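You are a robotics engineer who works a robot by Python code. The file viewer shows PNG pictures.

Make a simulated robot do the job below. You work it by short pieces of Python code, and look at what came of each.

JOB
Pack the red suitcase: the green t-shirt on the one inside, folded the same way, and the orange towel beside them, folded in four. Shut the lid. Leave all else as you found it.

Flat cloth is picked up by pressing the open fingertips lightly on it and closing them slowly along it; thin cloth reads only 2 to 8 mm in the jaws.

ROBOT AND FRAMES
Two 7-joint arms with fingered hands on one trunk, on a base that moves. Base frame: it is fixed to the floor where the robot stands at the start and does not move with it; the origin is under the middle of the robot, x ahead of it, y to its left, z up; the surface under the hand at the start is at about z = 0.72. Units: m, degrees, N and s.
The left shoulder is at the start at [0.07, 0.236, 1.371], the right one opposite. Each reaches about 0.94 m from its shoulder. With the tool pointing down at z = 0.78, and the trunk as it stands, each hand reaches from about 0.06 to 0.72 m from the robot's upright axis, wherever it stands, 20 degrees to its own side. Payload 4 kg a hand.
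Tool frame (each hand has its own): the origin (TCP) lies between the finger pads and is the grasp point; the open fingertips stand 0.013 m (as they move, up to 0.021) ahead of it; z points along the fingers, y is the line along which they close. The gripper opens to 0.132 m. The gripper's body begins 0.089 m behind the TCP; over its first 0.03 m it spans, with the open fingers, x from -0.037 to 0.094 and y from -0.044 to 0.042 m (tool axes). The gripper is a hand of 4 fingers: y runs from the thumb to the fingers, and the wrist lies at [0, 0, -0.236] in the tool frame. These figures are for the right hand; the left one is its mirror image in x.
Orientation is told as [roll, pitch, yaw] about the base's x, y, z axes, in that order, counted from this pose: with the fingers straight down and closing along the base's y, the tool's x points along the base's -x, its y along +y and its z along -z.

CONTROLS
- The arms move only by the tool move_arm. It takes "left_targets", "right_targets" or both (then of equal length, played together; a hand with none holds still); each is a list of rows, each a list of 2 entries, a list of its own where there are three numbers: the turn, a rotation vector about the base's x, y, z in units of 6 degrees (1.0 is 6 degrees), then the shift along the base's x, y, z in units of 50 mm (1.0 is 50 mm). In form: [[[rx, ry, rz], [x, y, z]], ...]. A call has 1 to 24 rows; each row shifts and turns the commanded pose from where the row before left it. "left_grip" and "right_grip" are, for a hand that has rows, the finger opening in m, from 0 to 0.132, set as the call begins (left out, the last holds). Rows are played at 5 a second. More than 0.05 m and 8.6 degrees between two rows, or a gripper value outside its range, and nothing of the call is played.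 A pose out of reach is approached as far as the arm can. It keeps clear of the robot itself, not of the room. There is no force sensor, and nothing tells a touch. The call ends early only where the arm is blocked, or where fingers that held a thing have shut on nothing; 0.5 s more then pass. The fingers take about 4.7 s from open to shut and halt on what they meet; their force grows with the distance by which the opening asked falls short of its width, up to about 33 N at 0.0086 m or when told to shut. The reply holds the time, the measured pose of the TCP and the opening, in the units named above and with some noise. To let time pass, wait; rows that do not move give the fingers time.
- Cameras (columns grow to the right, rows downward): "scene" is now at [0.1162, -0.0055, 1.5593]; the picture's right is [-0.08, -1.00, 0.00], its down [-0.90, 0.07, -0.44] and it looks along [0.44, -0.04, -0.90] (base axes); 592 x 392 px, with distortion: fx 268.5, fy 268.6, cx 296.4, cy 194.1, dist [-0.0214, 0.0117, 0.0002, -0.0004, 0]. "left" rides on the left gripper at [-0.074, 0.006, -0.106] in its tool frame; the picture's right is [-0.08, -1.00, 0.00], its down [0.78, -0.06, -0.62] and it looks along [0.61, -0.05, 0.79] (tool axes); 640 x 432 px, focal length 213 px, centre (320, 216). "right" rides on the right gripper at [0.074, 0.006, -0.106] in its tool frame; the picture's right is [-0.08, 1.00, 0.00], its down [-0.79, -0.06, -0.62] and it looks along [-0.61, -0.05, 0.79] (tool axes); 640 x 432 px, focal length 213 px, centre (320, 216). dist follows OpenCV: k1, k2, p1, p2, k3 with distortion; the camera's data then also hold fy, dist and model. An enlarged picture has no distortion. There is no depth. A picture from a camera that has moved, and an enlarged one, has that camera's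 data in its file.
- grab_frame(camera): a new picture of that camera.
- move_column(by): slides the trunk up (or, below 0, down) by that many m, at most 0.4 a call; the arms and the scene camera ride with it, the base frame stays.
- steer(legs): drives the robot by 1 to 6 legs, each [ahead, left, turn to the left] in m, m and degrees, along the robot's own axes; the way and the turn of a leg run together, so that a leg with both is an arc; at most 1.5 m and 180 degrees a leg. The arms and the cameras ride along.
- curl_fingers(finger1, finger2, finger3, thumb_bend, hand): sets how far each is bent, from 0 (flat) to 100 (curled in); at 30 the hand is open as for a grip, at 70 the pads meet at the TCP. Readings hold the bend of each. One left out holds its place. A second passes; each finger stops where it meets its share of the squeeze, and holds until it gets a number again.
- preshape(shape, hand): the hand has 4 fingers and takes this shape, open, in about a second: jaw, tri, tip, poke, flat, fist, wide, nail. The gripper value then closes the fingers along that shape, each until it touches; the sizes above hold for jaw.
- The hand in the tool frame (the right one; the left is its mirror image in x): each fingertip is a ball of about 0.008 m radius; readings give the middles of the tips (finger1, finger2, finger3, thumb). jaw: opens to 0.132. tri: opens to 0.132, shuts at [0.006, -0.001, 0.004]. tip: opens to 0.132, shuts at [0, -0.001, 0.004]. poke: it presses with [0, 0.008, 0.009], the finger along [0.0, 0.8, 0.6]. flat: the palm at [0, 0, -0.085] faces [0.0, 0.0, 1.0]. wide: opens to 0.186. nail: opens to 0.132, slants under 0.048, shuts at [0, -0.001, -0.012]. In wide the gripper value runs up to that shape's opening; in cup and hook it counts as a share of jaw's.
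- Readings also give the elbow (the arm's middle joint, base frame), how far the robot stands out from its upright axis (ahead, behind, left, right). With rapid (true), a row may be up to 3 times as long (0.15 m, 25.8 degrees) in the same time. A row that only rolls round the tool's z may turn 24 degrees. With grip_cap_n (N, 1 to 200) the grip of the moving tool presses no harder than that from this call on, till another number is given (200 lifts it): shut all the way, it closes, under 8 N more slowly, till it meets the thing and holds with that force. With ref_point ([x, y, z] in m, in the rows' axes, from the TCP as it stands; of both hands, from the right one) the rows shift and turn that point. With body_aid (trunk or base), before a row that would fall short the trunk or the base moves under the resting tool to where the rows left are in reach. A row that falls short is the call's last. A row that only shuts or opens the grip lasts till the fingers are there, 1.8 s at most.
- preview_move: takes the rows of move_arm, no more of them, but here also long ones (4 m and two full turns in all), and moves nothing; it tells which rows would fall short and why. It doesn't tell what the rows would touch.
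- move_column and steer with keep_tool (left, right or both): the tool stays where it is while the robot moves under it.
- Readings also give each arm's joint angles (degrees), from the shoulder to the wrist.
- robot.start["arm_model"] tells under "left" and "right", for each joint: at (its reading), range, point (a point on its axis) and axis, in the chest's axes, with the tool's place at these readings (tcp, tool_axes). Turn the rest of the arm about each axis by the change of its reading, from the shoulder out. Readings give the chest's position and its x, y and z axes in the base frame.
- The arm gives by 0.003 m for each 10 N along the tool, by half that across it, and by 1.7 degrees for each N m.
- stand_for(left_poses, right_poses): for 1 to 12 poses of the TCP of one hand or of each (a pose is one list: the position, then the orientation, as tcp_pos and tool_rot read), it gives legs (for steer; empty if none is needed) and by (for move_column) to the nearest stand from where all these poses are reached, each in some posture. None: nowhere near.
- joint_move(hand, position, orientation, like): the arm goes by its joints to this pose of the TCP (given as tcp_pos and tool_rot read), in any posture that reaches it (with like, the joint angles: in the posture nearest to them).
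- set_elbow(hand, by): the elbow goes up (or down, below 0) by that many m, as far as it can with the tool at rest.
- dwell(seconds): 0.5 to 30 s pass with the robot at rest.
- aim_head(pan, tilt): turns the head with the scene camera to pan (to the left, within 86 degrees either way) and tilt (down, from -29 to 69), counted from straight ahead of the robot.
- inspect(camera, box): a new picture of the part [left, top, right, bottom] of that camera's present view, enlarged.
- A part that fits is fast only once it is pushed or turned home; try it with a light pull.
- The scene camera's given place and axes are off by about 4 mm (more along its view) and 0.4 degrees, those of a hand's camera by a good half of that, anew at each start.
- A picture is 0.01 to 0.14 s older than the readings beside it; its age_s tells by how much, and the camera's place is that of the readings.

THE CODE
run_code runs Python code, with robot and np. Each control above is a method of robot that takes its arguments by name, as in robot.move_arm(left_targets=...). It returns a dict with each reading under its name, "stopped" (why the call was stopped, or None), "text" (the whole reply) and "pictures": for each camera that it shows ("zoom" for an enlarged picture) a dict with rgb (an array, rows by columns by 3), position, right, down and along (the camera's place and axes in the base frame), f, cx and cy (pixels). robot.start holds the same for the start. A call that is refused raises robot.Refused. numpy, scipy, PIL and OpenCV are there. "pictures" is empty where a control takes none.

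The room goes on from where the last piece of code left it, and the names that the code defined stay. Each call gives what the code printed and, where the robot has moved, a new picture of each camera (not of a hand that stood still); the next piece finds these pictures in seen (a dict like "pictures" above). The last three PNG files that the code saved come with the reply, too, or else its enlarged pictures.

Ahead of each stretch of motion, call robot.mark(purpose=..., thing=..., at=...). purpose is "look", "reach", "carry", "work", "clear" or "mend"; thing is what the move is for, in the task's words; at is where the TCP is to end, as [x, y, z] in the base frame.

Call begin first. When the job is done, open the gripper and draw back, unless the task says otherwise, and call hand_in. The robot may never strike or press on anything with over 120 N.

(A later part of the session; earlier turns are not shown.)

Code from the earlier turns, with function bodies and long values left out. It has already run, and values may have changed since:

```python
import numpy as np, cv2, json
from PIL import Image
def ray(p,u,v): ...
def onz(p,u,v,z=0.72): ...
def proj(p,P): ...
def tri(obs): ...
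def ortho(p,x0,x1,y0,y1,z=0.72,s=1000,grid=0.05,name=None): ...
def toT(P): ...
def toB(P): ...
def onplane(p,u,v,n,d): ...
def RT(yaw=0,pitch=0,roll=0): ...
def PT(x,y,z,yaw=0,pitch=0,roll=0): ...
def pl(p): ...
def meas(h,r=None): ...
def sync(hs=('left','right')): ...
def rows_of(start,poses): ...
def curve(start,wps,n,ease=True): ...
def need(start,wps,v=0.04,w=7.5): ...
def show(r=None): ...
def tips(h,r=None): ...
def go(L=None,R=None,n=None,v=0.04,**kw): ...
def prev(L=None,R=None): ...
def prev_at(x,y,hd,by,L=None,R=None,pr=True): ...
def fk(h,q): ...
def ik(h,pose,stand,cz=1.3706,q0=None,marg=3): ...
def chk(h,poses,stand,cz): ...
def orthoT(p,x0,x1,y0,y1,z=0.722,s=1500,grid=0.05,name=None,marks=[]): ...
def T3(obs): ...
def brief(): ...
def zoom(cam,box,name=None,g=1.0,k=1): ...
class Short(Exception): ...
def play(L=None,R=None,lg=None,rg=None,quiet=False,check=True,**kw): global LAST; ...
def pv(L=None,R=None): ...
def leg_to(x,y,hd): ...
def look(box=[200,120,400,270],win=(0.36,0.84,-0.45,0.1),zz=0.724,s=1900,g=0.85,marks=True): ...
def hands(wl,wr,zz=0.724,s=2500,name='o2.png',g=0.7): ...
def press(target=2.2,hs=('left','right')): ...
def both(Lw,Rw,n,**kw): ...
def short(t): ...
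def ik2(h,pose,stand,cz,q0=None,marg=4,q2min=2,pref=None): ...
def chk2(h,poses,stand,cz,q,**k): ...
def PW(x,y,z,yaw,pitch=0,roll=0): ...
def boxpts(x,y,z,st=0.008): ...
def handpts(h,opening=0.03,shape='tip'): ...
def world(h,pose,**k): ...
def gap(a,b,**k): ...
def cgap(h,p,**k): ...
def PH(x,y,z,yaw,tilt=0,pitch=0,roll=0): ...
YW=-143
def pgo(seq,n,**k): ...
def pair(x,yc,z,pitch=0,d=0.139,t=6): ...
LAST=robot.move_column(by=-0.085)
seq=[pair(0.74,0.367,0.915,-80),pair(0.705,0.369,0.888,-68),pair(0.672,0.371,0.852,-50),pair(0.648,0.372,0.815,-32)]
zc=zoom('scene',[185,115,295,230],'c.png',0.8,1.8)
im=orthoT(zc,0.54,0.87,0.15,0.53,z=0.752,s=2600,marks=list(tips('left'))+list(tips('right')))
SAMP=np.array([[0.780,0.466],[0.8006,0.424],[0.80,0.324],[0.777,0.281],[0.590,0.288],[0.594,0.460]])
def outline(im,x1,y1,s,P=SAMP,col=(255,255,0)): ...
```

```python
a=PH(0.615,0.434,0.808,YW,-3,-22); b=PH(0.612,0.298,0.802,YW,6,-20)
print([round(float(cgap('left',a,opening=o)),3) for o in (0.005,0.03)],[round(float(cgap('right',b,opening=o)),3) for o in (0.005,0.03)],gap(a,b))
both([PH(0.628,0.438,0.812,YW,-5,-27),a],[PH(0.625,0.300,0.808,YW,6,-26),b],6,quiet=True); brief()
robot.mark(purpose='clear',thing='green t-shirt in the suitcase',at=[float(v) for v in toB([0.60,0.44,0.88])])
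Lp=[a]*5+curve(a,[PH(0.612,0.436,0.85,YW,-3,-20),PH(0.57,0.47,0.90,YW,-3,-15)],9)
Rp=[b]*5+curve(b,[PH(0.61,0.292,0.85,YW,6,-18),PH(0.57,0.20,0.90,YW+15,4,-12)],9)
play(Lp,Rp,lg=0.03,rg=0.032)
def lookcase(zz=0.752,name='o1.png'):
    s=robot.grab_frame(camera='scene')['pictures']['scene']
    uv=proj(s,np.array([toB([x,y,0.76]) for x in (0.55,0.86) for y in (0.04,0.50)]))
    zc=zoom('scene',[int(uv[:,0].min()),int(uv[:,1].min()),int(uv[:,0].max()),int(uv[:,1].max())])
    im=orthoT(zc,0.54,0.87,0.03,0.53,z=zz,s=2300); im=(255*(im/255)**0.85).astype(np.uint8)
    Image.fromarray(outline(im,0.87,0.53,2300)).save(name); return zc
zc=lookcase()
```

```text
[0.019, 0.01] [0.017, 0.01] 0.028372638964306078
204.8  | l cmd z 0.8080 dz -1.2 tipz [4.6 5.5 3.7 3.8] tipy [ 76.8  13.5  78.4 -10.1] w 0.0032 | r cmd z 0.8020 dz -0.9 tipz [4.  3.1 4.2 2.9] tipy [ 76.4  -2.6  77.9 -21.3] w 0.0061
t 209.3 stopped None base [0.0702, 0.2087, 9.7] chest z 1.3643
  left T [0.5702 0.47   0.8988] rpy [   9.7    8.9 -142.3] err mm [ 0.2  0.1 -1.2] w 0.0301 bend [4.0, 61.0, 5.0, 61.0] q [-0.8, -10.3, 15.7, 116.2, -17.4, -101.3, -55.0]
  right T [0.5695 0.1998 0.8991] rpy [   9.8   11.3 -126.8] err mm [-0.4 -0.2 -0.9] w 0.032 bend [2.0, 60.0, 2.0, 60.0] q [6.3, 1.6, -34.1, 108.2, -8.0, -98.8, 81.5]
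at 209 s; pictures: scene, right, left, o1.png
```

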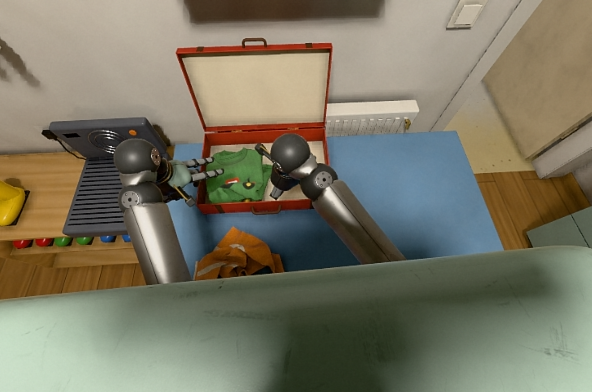

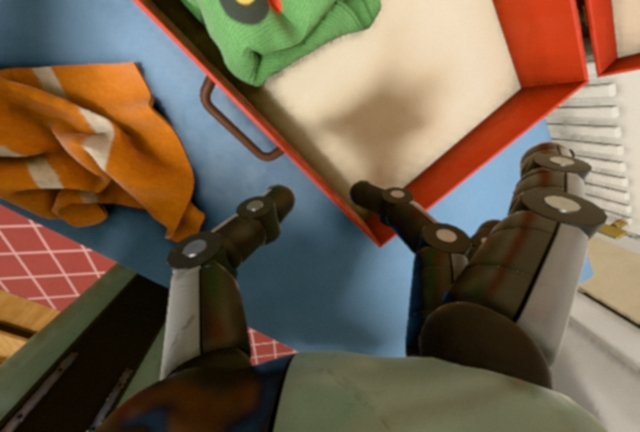

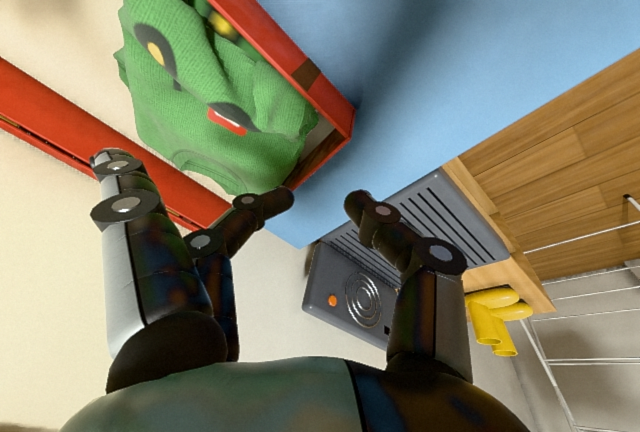

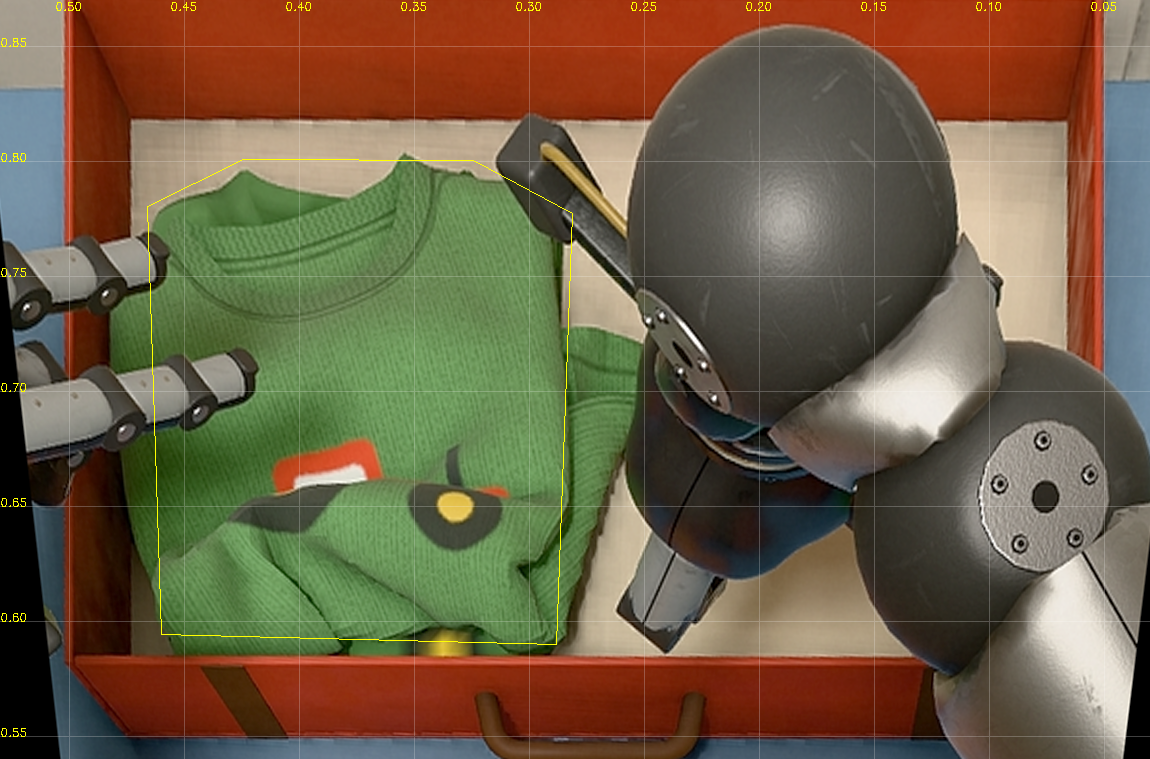

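```python
zl=zoom('left',[100,0,340,210],'a.png',0.9,1.9); zr=zoom('right',[150,0,400,130],'b.png',0.9,1.7)
s=robot.grab_frame(camera='scene')['pictures']['scene']
uv=proj(s,np.array([toB([x,y,0.76]) for x in (0.57,0.82) for y in (0.24,0.49)]))
zc=zoom('scene',[int(uv[:,0].min()),int(uv[:,1].min()),int(uv[:,0].max()),int(uv[:,1].max())],'c.png',0.9,2)
```

```text
at 209 s; pictures: a.png, b.png, c.png
```

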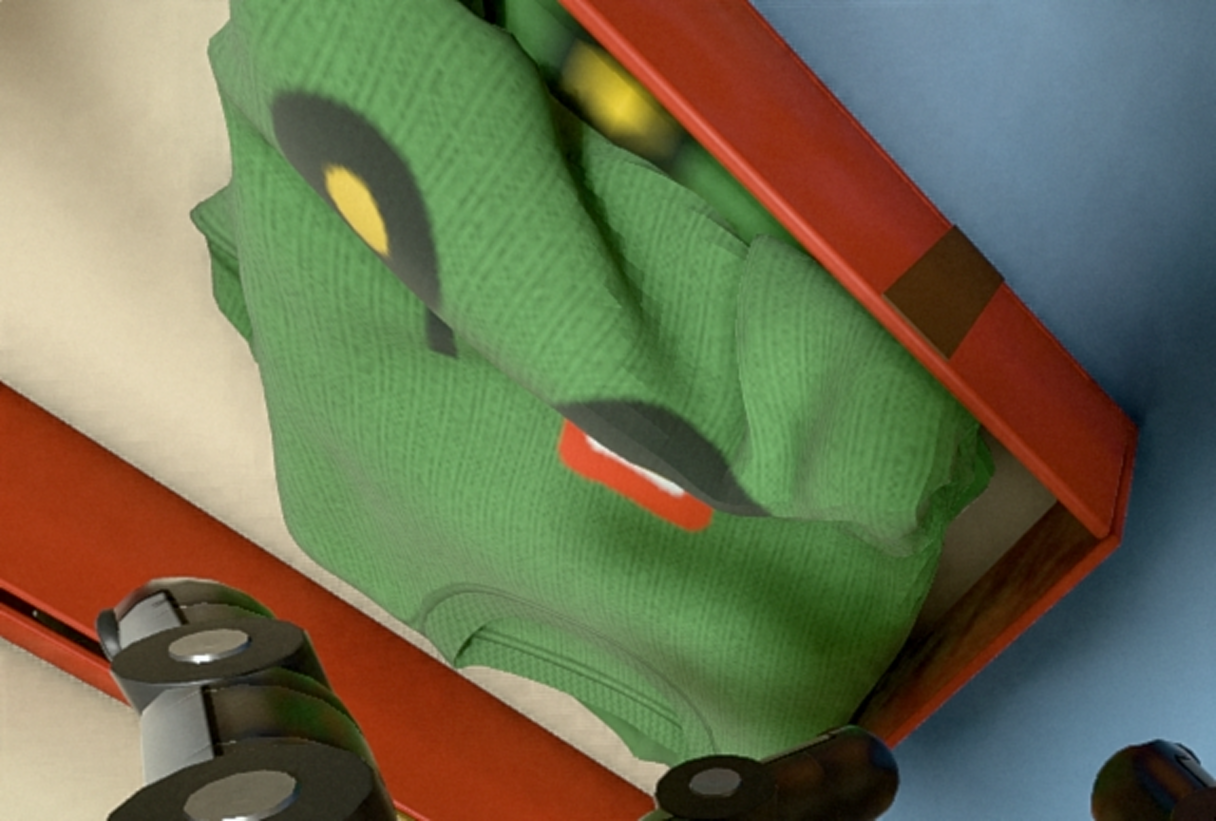

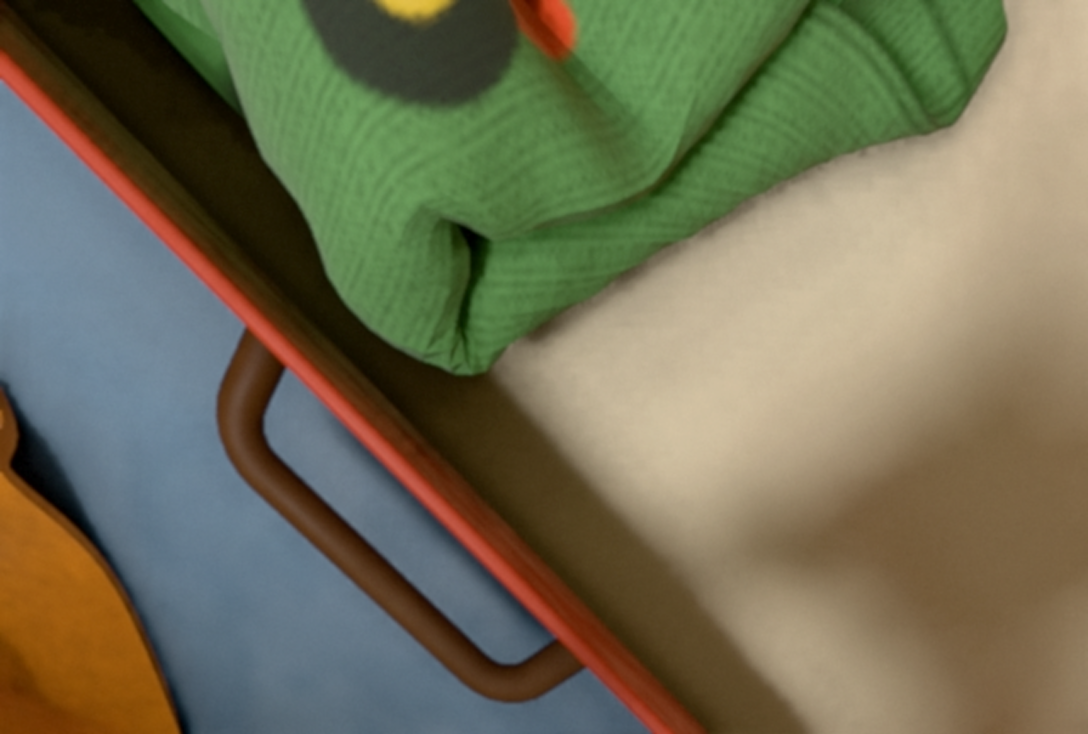

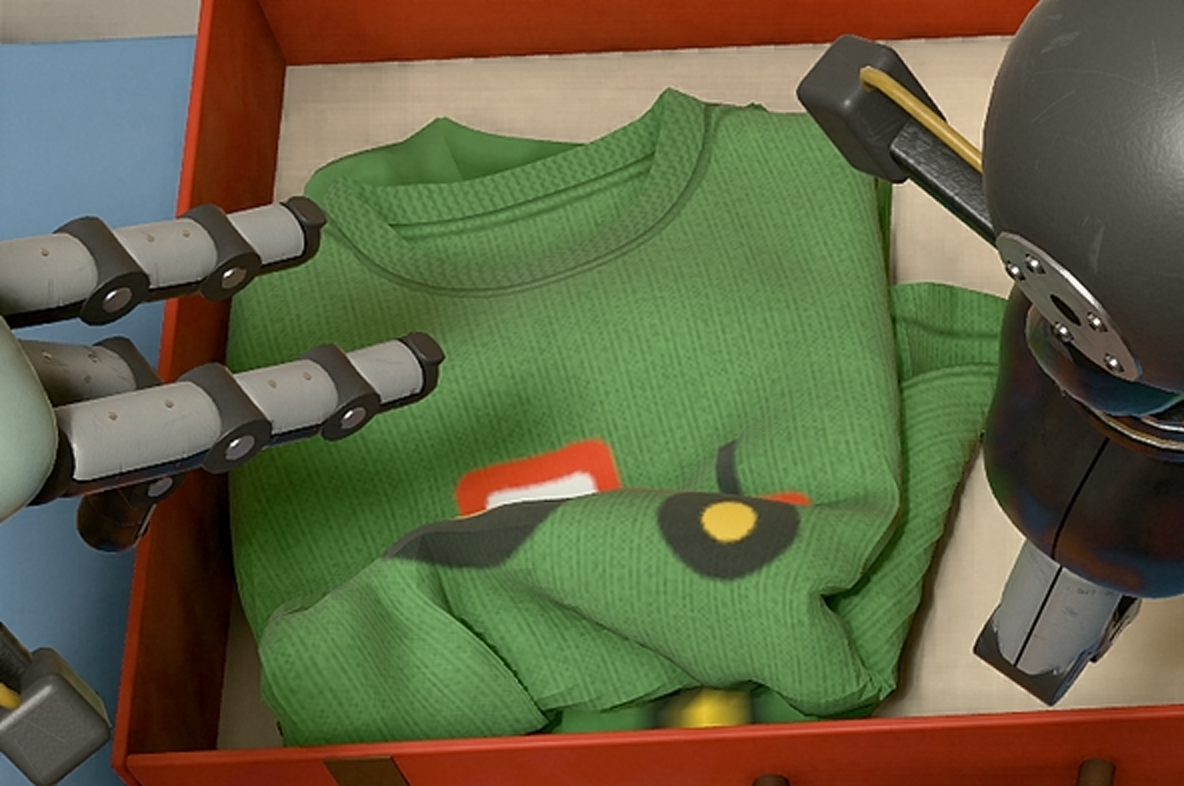

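```python
for n,(u,v) in dict(nR=(668,89),nL=(335,180),shR=(850,125),sideR=(893,400),sideL=(232,320),hemR=(1000,297),hemR2=(897,286),wheel=(730,522),cab=(603,440)).items(): print(n,toT(onz(zc,u/2,v/2,0.755)))
print('wheel',T3([(zc,730/2,522/2),(zl,355/1.9,208/1.9)]),'cab',T3([(zc,603/2,440/2),(zl,563/1.9,460/1.9)]),'nR',T3([(zc,668/2,89/2),(zl,457/1.9,665/1.9)]))
print('neck front',T3([(zc,655/2,152/2),(zl,480/1.9,620/1.9)]),'cabL',T3([(zc,458/2,490/2),(zl,703/1.9,530/1.9)]),'sample wheel',T3([(zc,705/2,712/2),(zl,615/1.9,95/1.9)]))
for yw in (-190,-198,-206):
  for p in (-10,-20):
    a=PH(0.728,0.436,0.76,yw,-3,p); b=PH(0.758,0.316,0.76,yw,5,p)
    print(yw,p,'gap',round(gap(a,b,opening=0.04),3),'case',round(cgap('left',a,opening=0.04),3),round(cgap('right',b,opening=0.04),3),
      short(pv([PH(0.68,0.45,0.87,yw+20,0,p),a,PH(0.67,0.39,0.78,yw,-3,p),PH(0.62,0.435,0.97,yw-14,-3,-40),PH(0.775,0.435,0.775,yw-14,-3,p)],[PH(0.70,0.27,0.87,yw+30,0,p),b,PH(0.70,0.27,0.78,yw,5,p),PH(0.62,0.312,0.97,yw-14,5,-40),PH(0.775,0.312,0.775,yw-14,5,p)])))
```

```text
nR [0.8004 0.3535 0.755 ]
nL [0.7722 0.4535 0.755 ]
shR [0.7839 0.2973 0.755 ]
sideR [0.6857 0.2841 0.755 ]
sideL [0.7238 0.4802 0.755 ]
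hemR [0.7194 0.2522 0.755 ]
hemR2 [0.725  0.2829 0.755 ]
wheel [0.6477 0.3309 0.755 ]
cab [0.6768 0.3685 0.755 ]
wheel (array([0.6205, 0.3222, 0.811 ]), array([0.0029, 0.0029])) cab (array([0.6633, 0.3636, 0.7831]), array([0.0026, 0.0026])) nR (array([0.7956, 0.3525, 0.7627]), array([0.0008, 0.0008]))
neck front (array([0.7716, 0.3543, 0.7605]), array([0.0018, 0.0018])) cabL (array([0.646 , 0.402 , 0.7905]), array([0.0033, 0.0033])) sample wheel (array([0.5918, 0.3369, 0.7531]), array([0.0028, 0.0028]))
-190 -10 gap 0.001 case 0.0 0.031 right row 2, 5 (row 2: the arm would meet the robot's body; short by 0.077 m and 18.0 d
-190 -20 gap 0.001 case 0.001 0.052 right row 2, 5 (row 2: the arm would meet the robot's body; short by 0.032 m and 7.0 de
-198 -10 gap 0.003 case 0.0 0.032 right row 2, 3, 5 (row 2: the arm would meet the robot's body; short by 0.075 m and 17.
-198 -20 gap 0.001 case 0.0 0.054 right row 2, 5 (row 2: the arm would meet the robot's body; short by 0.039 m and 9.0 de
-206 -10 gap 0.001 case 0.001 0.035 right row 2, 3, 5 (row 2: the arm would meet the robot's body; short by 0.084 m and 19.
-206 -20 gap 0.002 case 0.001 0.052 right row 2, 5 (row 2: the arm would meet the robot's body; short by 0.041 m and 10.0 d
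at 209 s; pictures: scene
```

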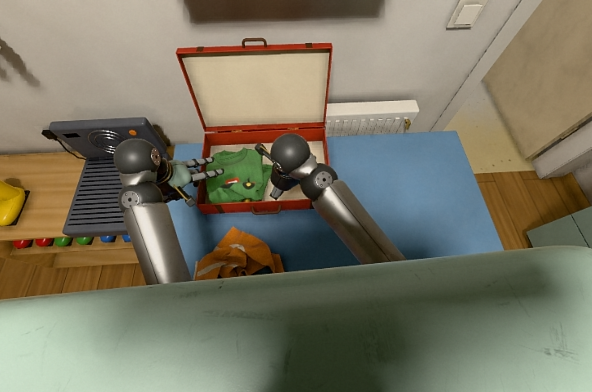

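```python
def heightmap(pa,pb,win,zs,s=1500,k=13,offs=[(0,0)]):
    best=None;res=[]
    for off in offs:
        q=dict(pb); q['position']=np.array(pb['position'])+toB([off[0],off[1],0])
        C=[]
        for zz in zs:
            A=orthoT(pa,*win,z=zz,s=s,grid=0).astype(np.float32); B=orthoT(q,*win,z=zz,s=s,grid=0).astype(np.float32)
            a=A[...,1]; b=B[...,1]; ok=(a>0)&(b>0)
            a=cv2.GaussianBlur(a,(0,0),0.8)-cv2.GaussianBlur(a,(0,0),5); b=cv2.GaussianBlur(b,(0,0),0.8)-cv2.GaussianBlur(b,(0,0),5)
            f=lambda x:cv2.GaussianBlur(x,(0,0),k/2)
            C.append(np.where(ok,f(a*b)/np.sqrt(f(a*a)*f(b*b)+1e-3),-1))
        C=np.array(C); sc=np.mean(np.clip(C.max(0),0,1)); res.append((off,round(float(sc),3)))
        if best is None or sc>best[0]: best=(sc,off,C)
    C=best[2]; return np.array(zs)[C.argmax(0)],C.max(0),res
def hshow(H,Q,win,s,z0,z1,name,tex=None,th=0.45):
    im=cv2.applyColorMap(np.uint8(np.clip((H-z0)/(z1-z0),0,1)*255),cv2.COLORMAP_TURBO)[...,::-1].copy(); im[Q<th]=40
    im=cv2.resize(im,None,fx=2,fy=2,interpolation=cv2.INTER_NEAREST)
    for x in np.arange(np.ceil(win[0]/0.02)*0.02,win[1],0.02):
        r=int((win[1]-x)*s); cv2.putText(im,'%.2f'%x,(0,2*r),0,0.4,(255,255,255),1)
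        for y in np.arange(np.ceil(win[2]/0.02)*0.02,win[3]-0.015,0.02):
            c=int((win[3]-y)*s)
            if r<H.shape[0] and c<H.shape[1] and Q[r,c]>th: cv2.putText(im,'%d'%round(H[r,c]*1000),(2*c-12,2*r+4),0,0.4,(0,0,0),1)
    for y in np.arange(np.ceil(win[2]/0.02)*0.02,win[3],0.02): cv2.putText(im,'%.2f'%y,(2*int((win[3]-y)*s)-14,12),0,0.4,(255,255,255),1)
    Image.fromarray(im).save(name)
win=(0.56,0.82,0.24,0.50)
H,Q,res=heightmap(zc,zl,win,np.arange(0.73,0.83,0.001),offs=[(-0.006,0),(-0.004,0),(-0.002,0),(0,0),(0.002,0),(0.004,0),(0.006,0)]); print(res)
hshow(H,Q,win,1500,0.74,0.82,'h.png')
```

```text
[((-0.006, 0), 0.423), ((-0.004, 0), 0.401), ((-0.002, 0), 0.365), ((0, 0), 0.345), ((0.002, 0), 0.343), ((0.004, 0), 0.343), ((0.006, 0), 0.341)]
at 209 s; pictures: h.png
```

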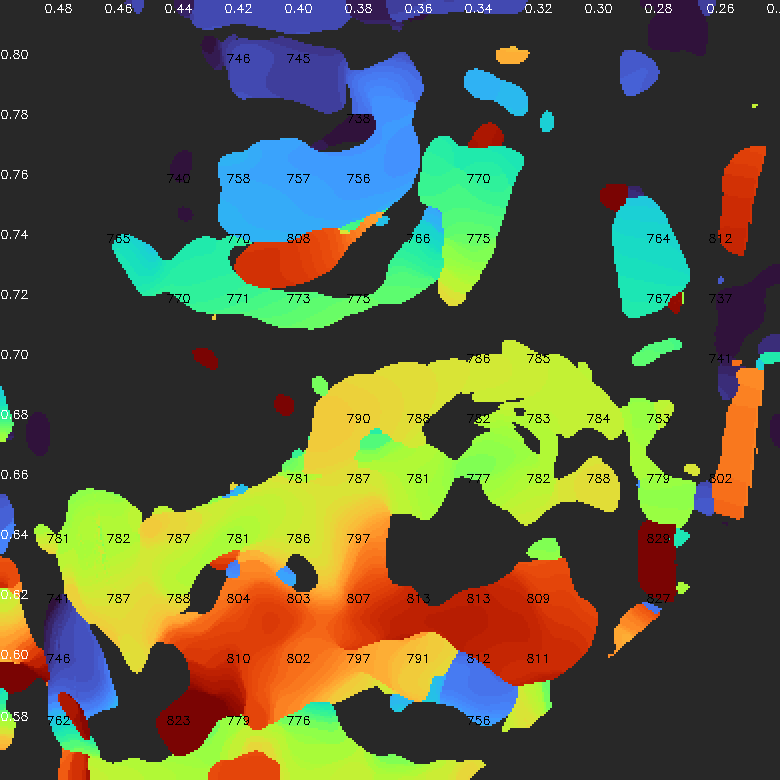

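```python
out=[]
for yl in (-95,-110,-125):
  for tl in (-14,-22):
    for yr in (-105,-118,-130):
      for tr in (0,6):
        a=PH(0.608,0.436,0.797,yl,tl,0); b=PH(0.604,0.310,0.797,yr,tr,0)
        g=gap(a,b,opening=0.05)
        if g>0.014:
            out.append((yl,tl,yr,tr,round(float(g),3),round(float(cgap('left',a,opening=0.045)),3),round(float(cgap('right',b,opening=0.045)),3),
              short(pv([PH(0.6,0.44,0.85,yl,tl),a,PH(0.70,0.436,0.96,yl,tl,-20),PH(0.76,0.436,1.0,yl,tl,-30),PH(0.615,0.436,0.81,yl,tl,-30)],[PH(0.6,0.29,0.85,yr,tr),b,PH(0.70,0.305,0.96,yr,tr,-20),PH(0.76,0.305,1.0,yr,tr,-30),PH(0.615,0.305,0.81,yr,tr,-30)]))))
for o in out: print(o)
```

```text
(-95, -22, -130, 0, 0.016, 0.001, 0.002, "left row 5 (row 5: the arm would meet the robot's body; short by 0.203 m and 0.0 degree ; right row 1, 2, 3 (row 1: the arm would meet the robot's body; short by 0.038 m and 5.0")
(-95, -22, -130, 6, 0.016, 0.001, 0.002, "left row 5 (row 5: the arm would meet the robot's body; short by 0.203 m and 0.0 degree ; right row 1, 2, 3 (row 1: the arm would meet the robot's body; short by 0.044 m and 4.0")
(-110, -22, -130, 0, 0.016, 0.001, 0.002, "left row 5 (row 5: the arm would meet the robot's body; short by 0.191 m and 0.0 degree ; right row 1, 2, 3 (row 1: the arm would meet the robot's body; short by 0.036 m and 4.0")
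(-110, -22, -130, 6, 0.025, 0.001, 0.002, "left row 5 (row 5: the arm would meet the robot's body; short by 0.191 m and 0.0 degree ; right row 1, 2, 3 (row 1: the arm would meet the robot's body; short by 0.044 m and 5.0")
(-125, -22, -118, 6, 0.021, 0.001, 0.001, "left row 5 (row 5: the arm would meet the robot's body; short by 0.211 m and 0.0 degree ; right row 1, 2, 3, 4 (row 1: the arm would meet the robot's body; short by 0.05 m and 7")
(-125, -22, -130, 6, 0.022, 0.001, 0.002, "left row 5 (row 5: the arm would meet the robot's body; short by 0.211 m and 0.0 degree ; right row 1, 2, 3 (row 1: the arm would meet the robot's body; short by 0.043 m and 4.0")
at 209 s; pictures: scene
```

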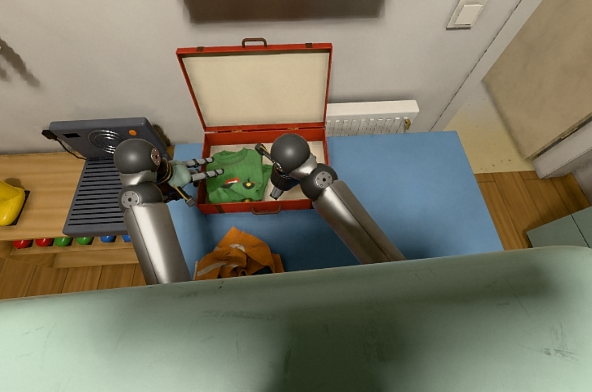

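```python
for yl,tl in ((-90,-8),(-80,-8),(-100,0),(-90,0)):
    for yr,tr in ((-90,40),(-100,40),(-105,48)):
        a=PH(0.610,0.436,0.798,yl,tl,0); b=PH(0.606,0.310,0.798,yr,tr,0)
        print((yl,tl,yr,tr),round(float(gap(a,b,opening=0.05)),3),round(float(cgap('left',a,opening=0.045)),3),round(float(cgap('right',b,opening=0.045)),3),
          short(pv([PH(0.6,0.44,0.85,yl,tl),a,PH(0.66,0.436,0.90,yl,tl,-15),PH(0.76,0.436,0.99,yl,tl,-30),PH(0.69,0.436,0.89,yl,tl,-30),PH(0.62,0.436,0.815,yl,tl,-30)],[PH(0.6,0.27,0.85,yr,tr),b,PH(0.66,0.305,0.90,yr,tr,-15),PH(0.76,0.305,0.99,yr,tr,-30),PH(0.69,0.305,0.89,yr,tr,-30),PH(0.62,0.305,0.815,yr,tr,-30)])))
```

```text
(-90, -8, -90, 40) 0.034 0.001 0.001 left row 5, 6 (row 5: the arm would meet the robot's body; short by 0.102 m and 0.0 deg ; right row 1, 2, 3, 4, 5, 6 (row 1: the arm would meet the robot's body; short by 0.069 
(-90, -8, -100, 40) 0.032 0.001 0.001 left row 5, 6 (row 5: the arm would meet the robot's body; short by 0.102 m and 0.0 deg ; right row 1, 2, 3, 4, 5 (row 1: the arm would meet the robot's body; short by 0.064 m a
(-90, -8, -105, 48) 0.049 0.001 0.001 left row 5, 6 (row 5: the arm would meet the robot's body; short by 0.102 m and 0.0 deg ; right row 1, 2, 3, 4, 5, 6 (row 1: the arm would meet the robot's body; short by 0.065 
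(-80, -8, -90, 40) 0.033 0.001 0.001 left row 5, 6 (row 5: the arm would meet the robot's body; short by 0.122 m and 0.0 deg ; right row 1, 2, 3, 4, 5, 6 (row 1: the arm would meet the robot's body; short by 0.068 
(-80, -8, -100, 40) 0.034 0.001 0.001 left row 5, 6 (row 5: the arm would meet the robot's body; short by 0.122 m and 0.0 deg ; right row 1, 2, 3, 4, 5 (row 1: the arm would meet the robot's body; short by 0.065 m a
(-80, -8, -105, 48) 0.051 0.001 0.001 left row 5, 6 (row 5: the arm would meet the robot's body; short by 0.122 m and 0.0 deg ; right row 1, 2, 3, 4, 5, 6 (row 1: the arm would meet the robot's body; short by 0.065 
(-100, 0, -90, 40) 0.015 0.001 0.001 right row 1, 2, 3, 4, 5, 6 (row 1: the arm would meet the robot's body; short by 0.069 
(-100, 0, -100, 40) 0.016 0.001 0.001 right row 1, 2, 3, 4, 5 (row 1: the arm would meet the robot's body; short by 0.065 m a
(-100, 0, -105, 48) 0.033 0.001 0.001 right row 1, 2, 3, 4, 5, 6 (row 1: the arm would meet the robot's body; short by 0.065 
(-90, 0, -90, 40) 0.018 0.002 0.001 right row 1, 2, 3, 4, 5, 6 (row 1: the arm would meet the robot's body; short by 0.069 
(-90, 0, -100, 40) 0.016 0.002 0.001 right row 1, 2, 3, 4, 5 (row 1: the arm would meet the robot's body; short by 0.064 m a
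(-90, 0, -105, 48) 0.033 0.002 0.001 right row 1, 2, 3, 4, 5, 6 (row 1: the arm would meet the robot's body; short by 0.065
at 209 s; pictures: scene
```

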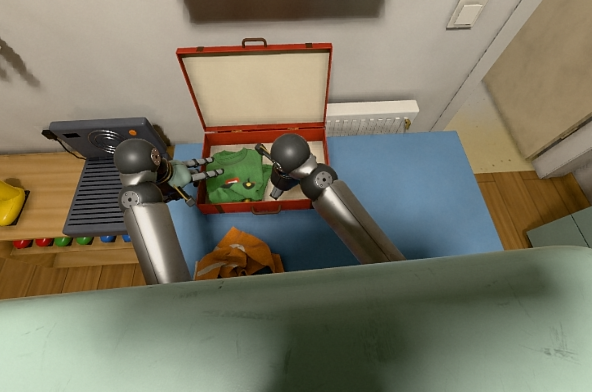

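```python
robot.mark(purpose='mend',thing='green t-shirt in the suitcase: square the chest half over the hem half',at=[float(v) for v in toB([0.752,0.385,0.766])])
bx,by_,bh=LAST['robot x, y, heading']
Lq=[PH(0.62,0.43,0.88,-155),PH(0.74,0.39,0.83,-166),PH(0.752,0.385,0.764,-166),PH(0.752,0.332,0.764,-184),PH(0.70,0.35,0.82,-184),PH(0.68,0.35,0.775,-189),PH(0.695,0.372,0.775,-180)]
for by in (-0.04,-0.08): print(short(prev_at(bx,by_,bh,by,Lq,None,pr=False)))
print([round(float(cgap('left',p,opening=0.072,shape='jaw')),3) for p in Lq])
```

```text
ok
left row 1, 2 (row 1: joint 6 at its end ; short by 0.028 m and 5
[0.074, 0.045, 0.024, 0.052, 0.068, 0.059, 0.036]
at 209 s; pictures: scene
```

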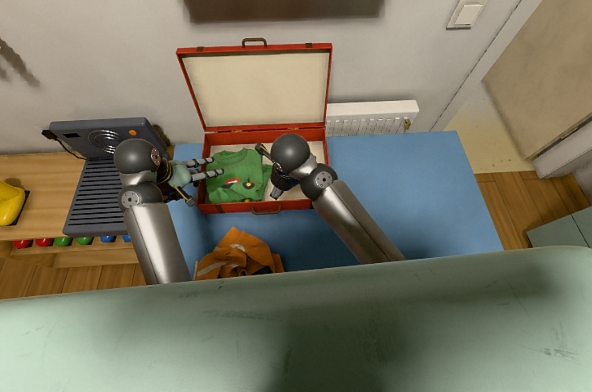

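```python
LAST=robot.move_column(by=-0.04); sync()
LAST=robot.preshape(shape='jaw',hand='left')
both([PH(0.64,0.43,0.865,-153,0,-8),PH(0.73,0.395,0.835,-164,0,-2),PH(0.752,0.385,0.80,-166),PH(0.752,0.385,0.775,-166)],[PH(0.55,0.15,0.865,-120,2,-8),PH(0.52,0.09,0.87,-110,0,-4),PH(0.50,0.05,0.87,-103),PH(0.50,0.04,0.87,-100)],16,lg=0.072,quiet=True); brief()
go(L=[PH(0.752,0.385,0.767,-166)],n=2,quiet=True); brief()
press(2.3,('left',))
zc=lookcase()
```

```text
Traceback (most recent call last):
  File "code91", line 4, in <module>
    both([PH(0.64,0.43,0.865,-153,0,-8),PH(0.73,0.395,0.835,-164,0,-2),PH(0.752,0.385,0.80,-166),PH(0.752,0.385,0.775,-166)],[PH(0.55,0.15,0.865,-120,2,-8),PH(0.52,0.09,0.87,-110,0,-4),PH(0.50,0.05,0.87,-103),PH(0.50,0.04,0.87,-100)],16,lg=0.072,quiet=True); brief()
    ~~~~^^^^^^^^^^^^^^^^^^^^^^^^^^^^^^^^^^^^^^^^^^^^^^^^^^^^^^^^^^^^^^^^^^^^^^^^^^^^^^^^^^^^^^^^^^^^^^^^^^^^^^^^^^^^^^^^^^^^^^^^^^^^^^^^^^^^^^^^^^^^^^^^^^^^^^^^^^^^^^^^^^^^^^^^^^^^^^^^^^^^^^^^^^^^^^^^^^^^^^^^^^^^^^^^^^^^^^^^^^^^^^^^^^^^^^^^^^^^^^^^^^^^^^^^^
  File "code45", line 8, in both
    return play(cv(CMD['left'],Lw) if Lw else None,cv(CMD['right'],Rw) if Rw else None,**kw)
  File "code22", line 13, in play
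    if 'every row is in reach' not in t: raise Short(' | '.join(l for l in t.split('\n') if 'fingertips' not in l))
                                         ^^^^^^^^^^^^^^^^^^^^^^^^^^^^^^^^^^^^^^^^^^^^^^^^^^^^^^^^^^^^^^^^^^^^^^^^^^
Short: right hand would fall short: row 11 (row 11: joint 6 at its end (1 is at the shoulder); short by 0.005 m and 1.0 degrees; another posture of the arm reaches the last pose; with body_aid the robot looks for a place from which the rows are in reach)
at 211 s; pictures: scene, right, left
```

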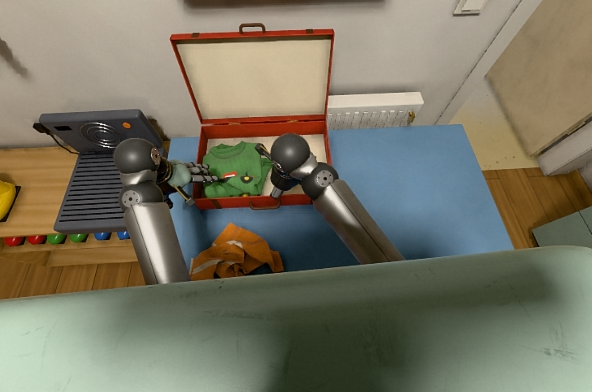

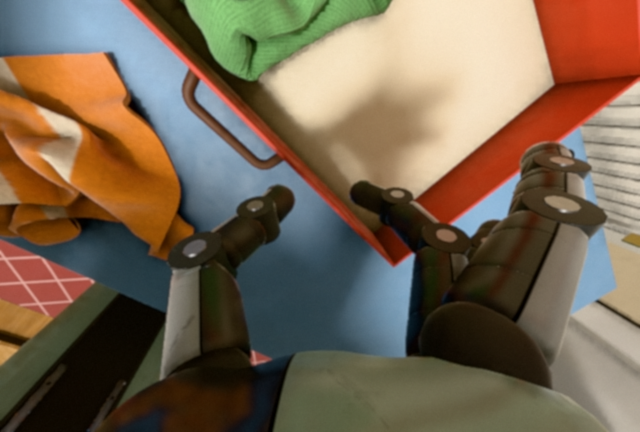

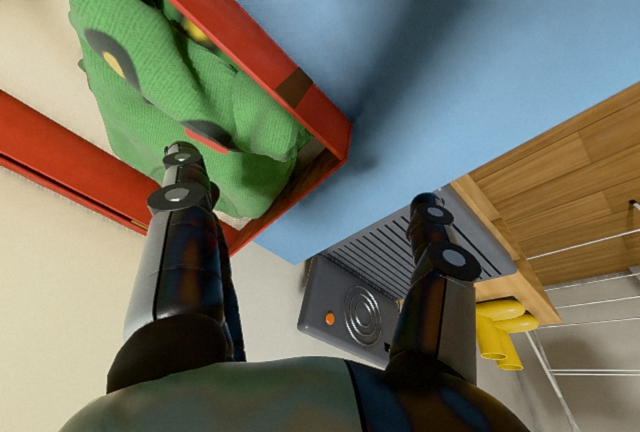

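```python
both([PH(0.64,0.43,0.865,-153,0,-8),PH(0.73,0.395,0.835,-164,0,-2),PH(0.752,0.385,0.80,-166),PH(0.752,0.385,0.775,-166)],[PH(0.555,0.15,0.862,-120,2,-13),PH(0.53,0.09,0.86,-110,0,-14),PH(0.515,0.05,0.86,-103,0,-15),PH(0.51,0.04,0.86,-100,0,-15)],16,lg=0.072,quiet=True); brief()
go(L=[PH(0.752,0.385,0.767,-166)],n=2,quiet=True); brief()
press(2.3,('left',))
zc=lookcase()
```

```text
215.7  | l cmd z 0.7750 dz -0.3 tipz [4.6 4.5 4.9 3.7] tipy [ 44.   43.2  43.7 -47.2] w 0.0729 | r cmd z 0.8600 dz -1.3 tipz [-13.9   4.5  -9.5   4. ] tipy [101.7  24.6 101.4 -26.2] w 0.0320
216.6  | l cmd z 0.7670 dz 0.7 tipz [4.6 4.5 4.9 3.7] tipy [ 44.   43.2  43.7 -47.2] w 0.0727 | r cmd z 0.8600 dz -1.2 tipz [-13.9   4.5  -9.5   4. ] tipy [101.7  24.6 101.4 -26.2] w 0.0320
217.7  | l cmd z 0.7649 dz 1.5 tipz [4.6 4.5 4.9 3.7] tipy [ 44.   43.2  43.7 -47.2] w 0.0727 | r cmd z 0.8600 dz -1.1 tipz [-13.9   4.5  -9.5   4. ] tipy [101.7  24.6 101.4 -26.2] w 0.0320
at 219 s; pictures: scene, right, left, o1.png
```

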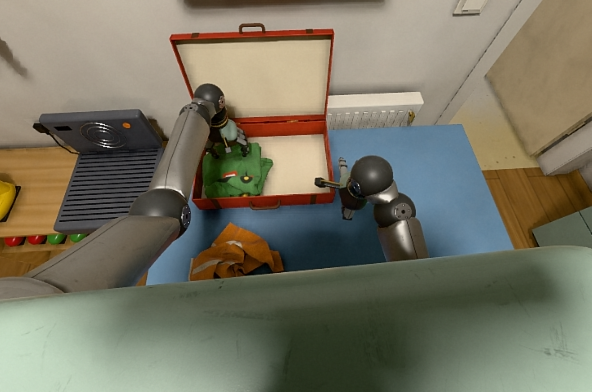

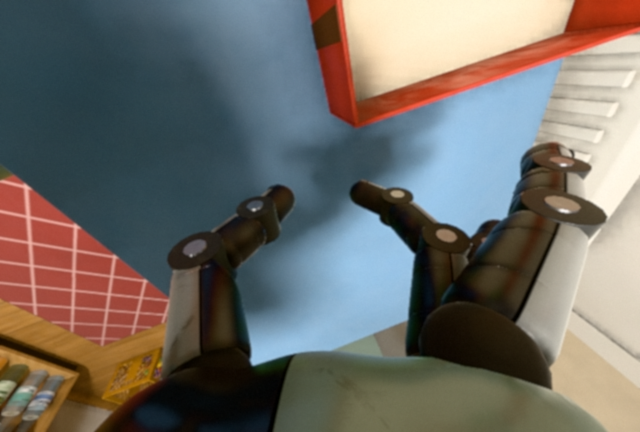

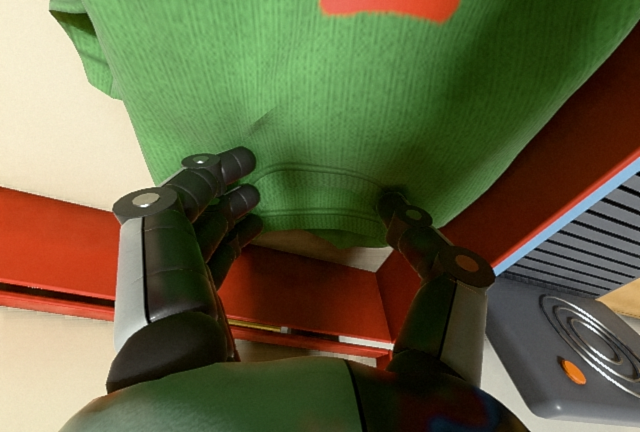

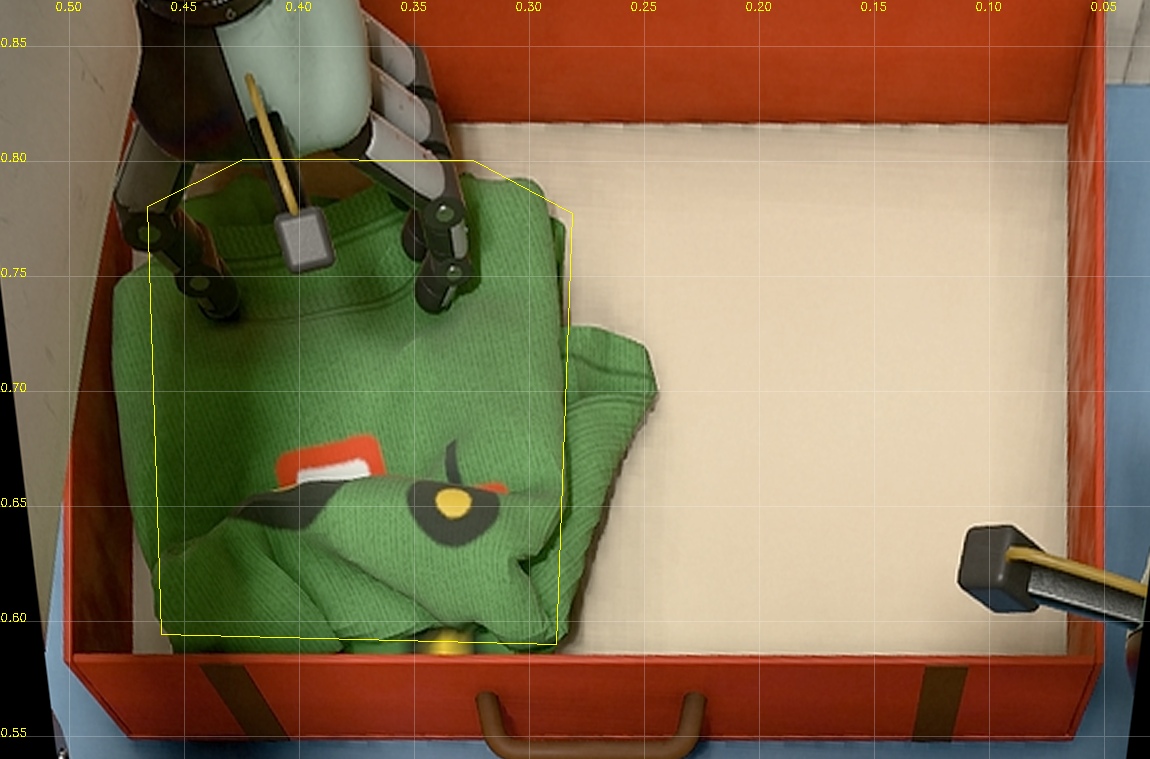

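```python
go(L=[PH(0.753,0.378,0.7638,-169),PH(0.757,0.340,0.7635,-184)],n=8,quiet=True); brief()
zc=lookcase()
```

```text
224.3  | l cmd z 0.7635 dz 2.4 tipz [4.6 4.5 4.9 3.7] tipy [ 44.   43.2  43.7 -47.2] w 0.0725 | r cmd z 0.8600 dz -1.1 tipz [-13.9   4.5  -9.5   4. ] tipy [101.7  24.6 101.4 -26.2] w 0.0320
at 225 s; pictures: scene, left, o1.png
```

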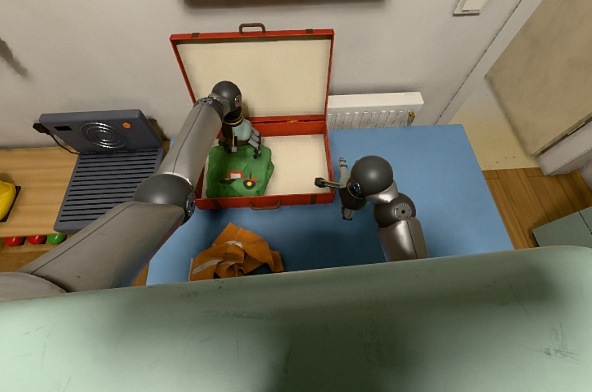

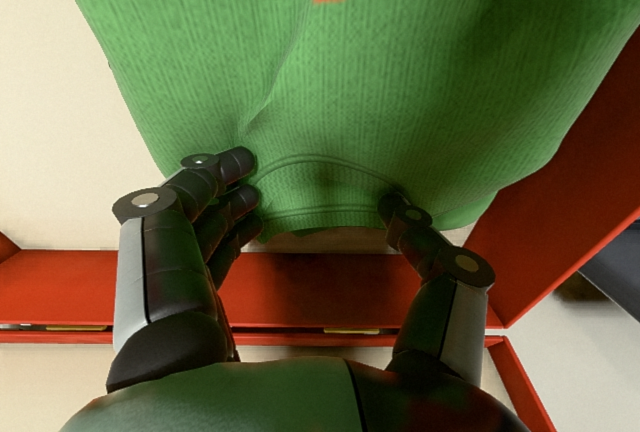

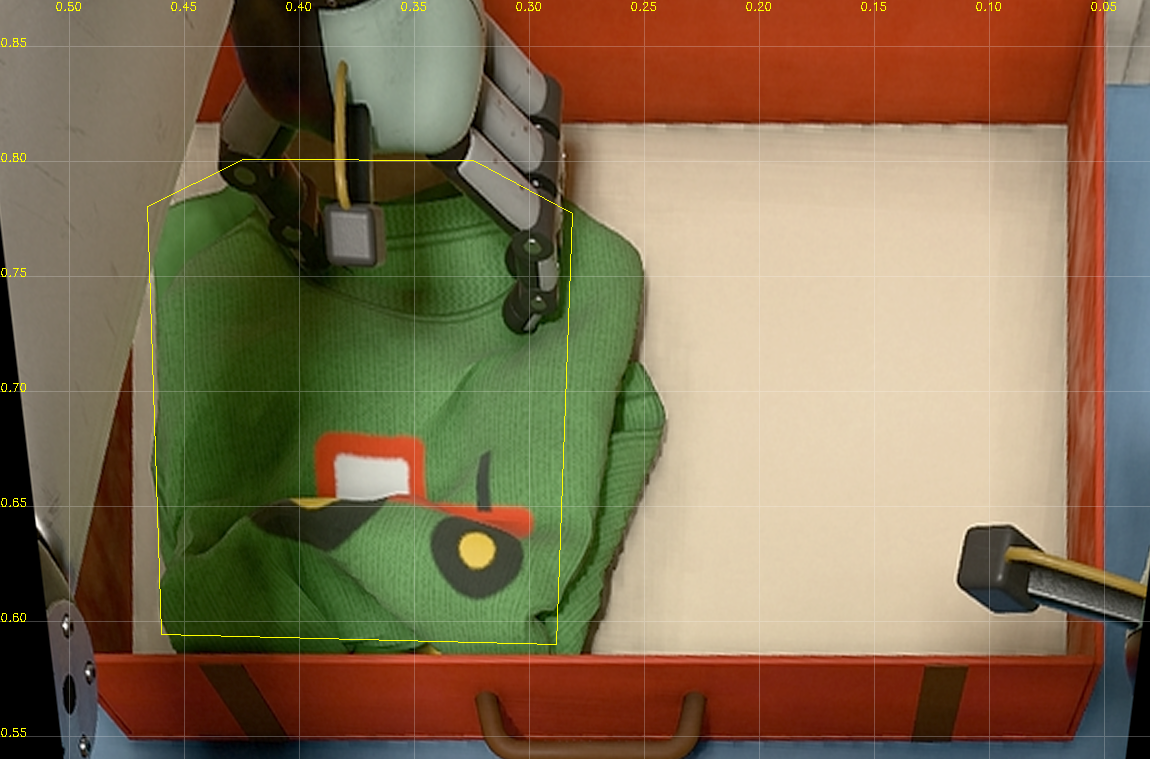

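```python
go(L=[PH(0.756,0.364,0.7635,-180)],n=5,quiet=True); brief()
go(L=[PH(0.754,0.366,0.795,-180),PH(0.73,0.40,0.84,-170,0,-10),PH(0.69,0.44,0.86,-155,0,-20)],n=9,quiet=True)
LAST=robot.preshape(shape='tip',hand='left')
zc=lookcase()
for yw in (-143,-155,-200,-210):
  for p in (-20,-30):
    a=PH(0.742,0.432,0.765,yw,-3,p); b=PH(0.748,0.298,0.763,yw,5,p)
    print(yw,p,'gap',round(gap(a,b,opening=0.04),3),round(gap(a,b,opening=0.004),3),'case',[round(float(cgap(h,x,opening=o)),3) for h,x in (('left',a),('right',b)) for o in (0.04,0.004)],
      short(pv([PH(0.72,0.435,0.83,yw,-3,p),a,PH(0.68,0.435,0.92,yw,-3,-50),PH(0.68,0.40,1.10,yw,-3,-85)],[PH(0.66,0.24,0.85,(yw-100)/2,0,p),b,PH(0.68,0.30,0.92,yw,5,-50),PH(0.68,0.265,1.10,yw,5,-85)])))
```

```text
226.0  | l cmd z 0.7635 dz 2.3 tipz [4.9 4.4 4.8 2. ] tipy [ 40.5  36.6  33.9 -32.1] w 0.0524 | r cmd z 0.8600 dz -1.2 tipz [-13.9   4.5  -9.5   4. ] tipy [101.7  24.6 101.4 -26.2] w 0.0320
-143 -20 gap 0.021 0.021 case [0.0, 0.007, 0.01, 0.01] ok
-143 -30 gap 0.021 0.021 case [0.001, 0.006, 0.022, 0.02] ok
-155 -20 gap 0.013 0.009 case [0.001, 0.003, 0.021, 0.021] ok
-155 -30 gap 0.014 0.01 case [0.0, 0.003, 0.03, 0.03] ok
-200 -20 gap 0.002 0.001 case [0.001, 0.006, 0.064, 0.064] right row 2, 4 (row 2: the arm would meet the robot's body; short by 0.016 m and 6.0 de
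-200 -30 gap 0.002 0.001 case [0.0, 0.005, 0.068, 0.073] right row 4 (row 4: joint 3, 5, 7 at its end ; short by 0.081 m a
-210 -20 gap 0.006 0.006 case [0.001, 0.008, 0.059, 0.068] right row 2, 4 (row 2: the arm would meet the robot's body; short by 0.02 m and 8.0 deg
-210 -30 gap 0.006 0.006 case [0.001, 0.008, 0.063, 0.07] right row 4 (row 4: joint 5, 7 at its end ; short by 0.107 m and
at 230 s; pictures: scene, left, o1.png
```

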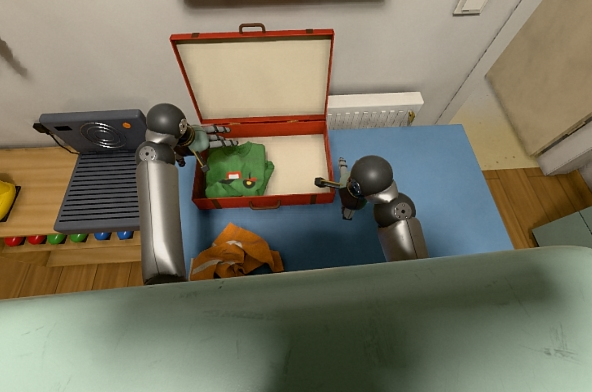

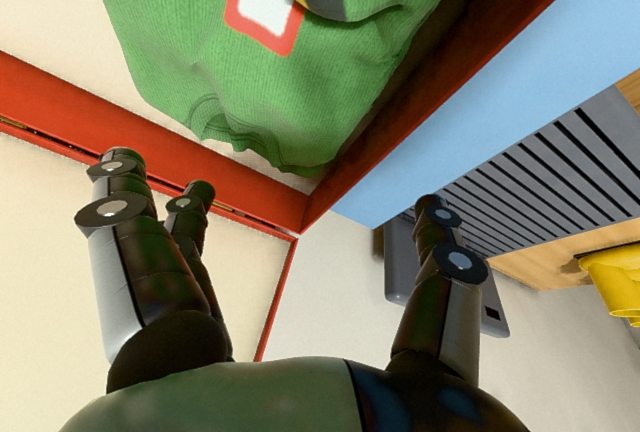

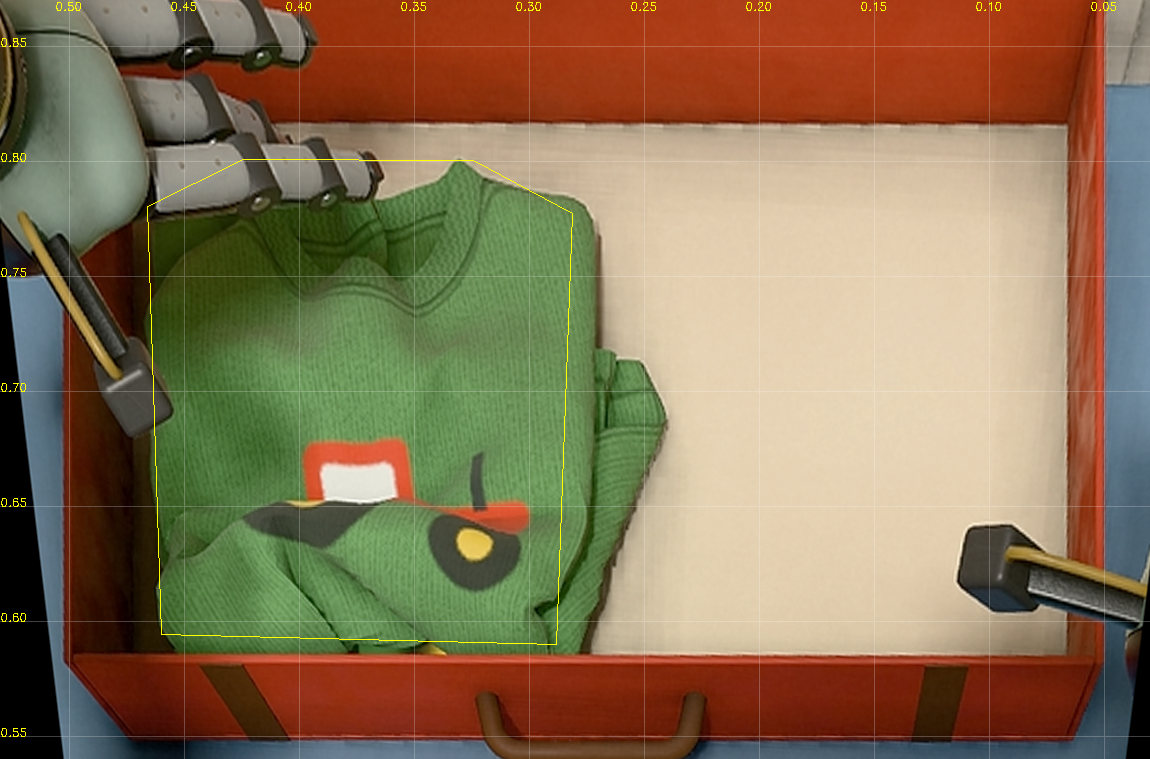

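```python
s=robot.grab_frame(camera='scene')['pictures']['scene']
Image.fromarray(cv2.resize(s['rgb'],None,fx=2,fy=2,interpolation=cv2.INTER_CUBIC)).save('s.png')
zc=lookcase()
l=robot.grab_frame(camera='left')['pictures']['left']; r=robot.grab_frame(camera='right')['pictures']['right']
Image.fromarray(np.hstack([l['rgb'],r['rgb']])).save('h.png')
show()
```

```text
t 229.8 stopped None base [0.0702, 0.2087, 9.7] chest z 1.3246
  left T [0.6904 0.44   0.8598] rpy [   8.6   18.  -153.8] err mm [ 0.4  0.1 -0.2] w 0.131 bend [3.0, 31.0, 5.0, 31.0] q [11.9, -1.2, 4.9, 98.2, -23.6, -90.1, -48.1]
  right T [0.511  0.0405 0.8588] rpy [ 14.5   2.6 -99.8] err mm [ 0.9  0.6 -1.2] w 0.032 bend [2.0, 60.0, 2.0, 60.0] q [-14.3, 1.9, -8.5, 127.2, -19.9, -98.6, 39.7]
at 230 s; pictures: s.png, o1.png, h.png
```

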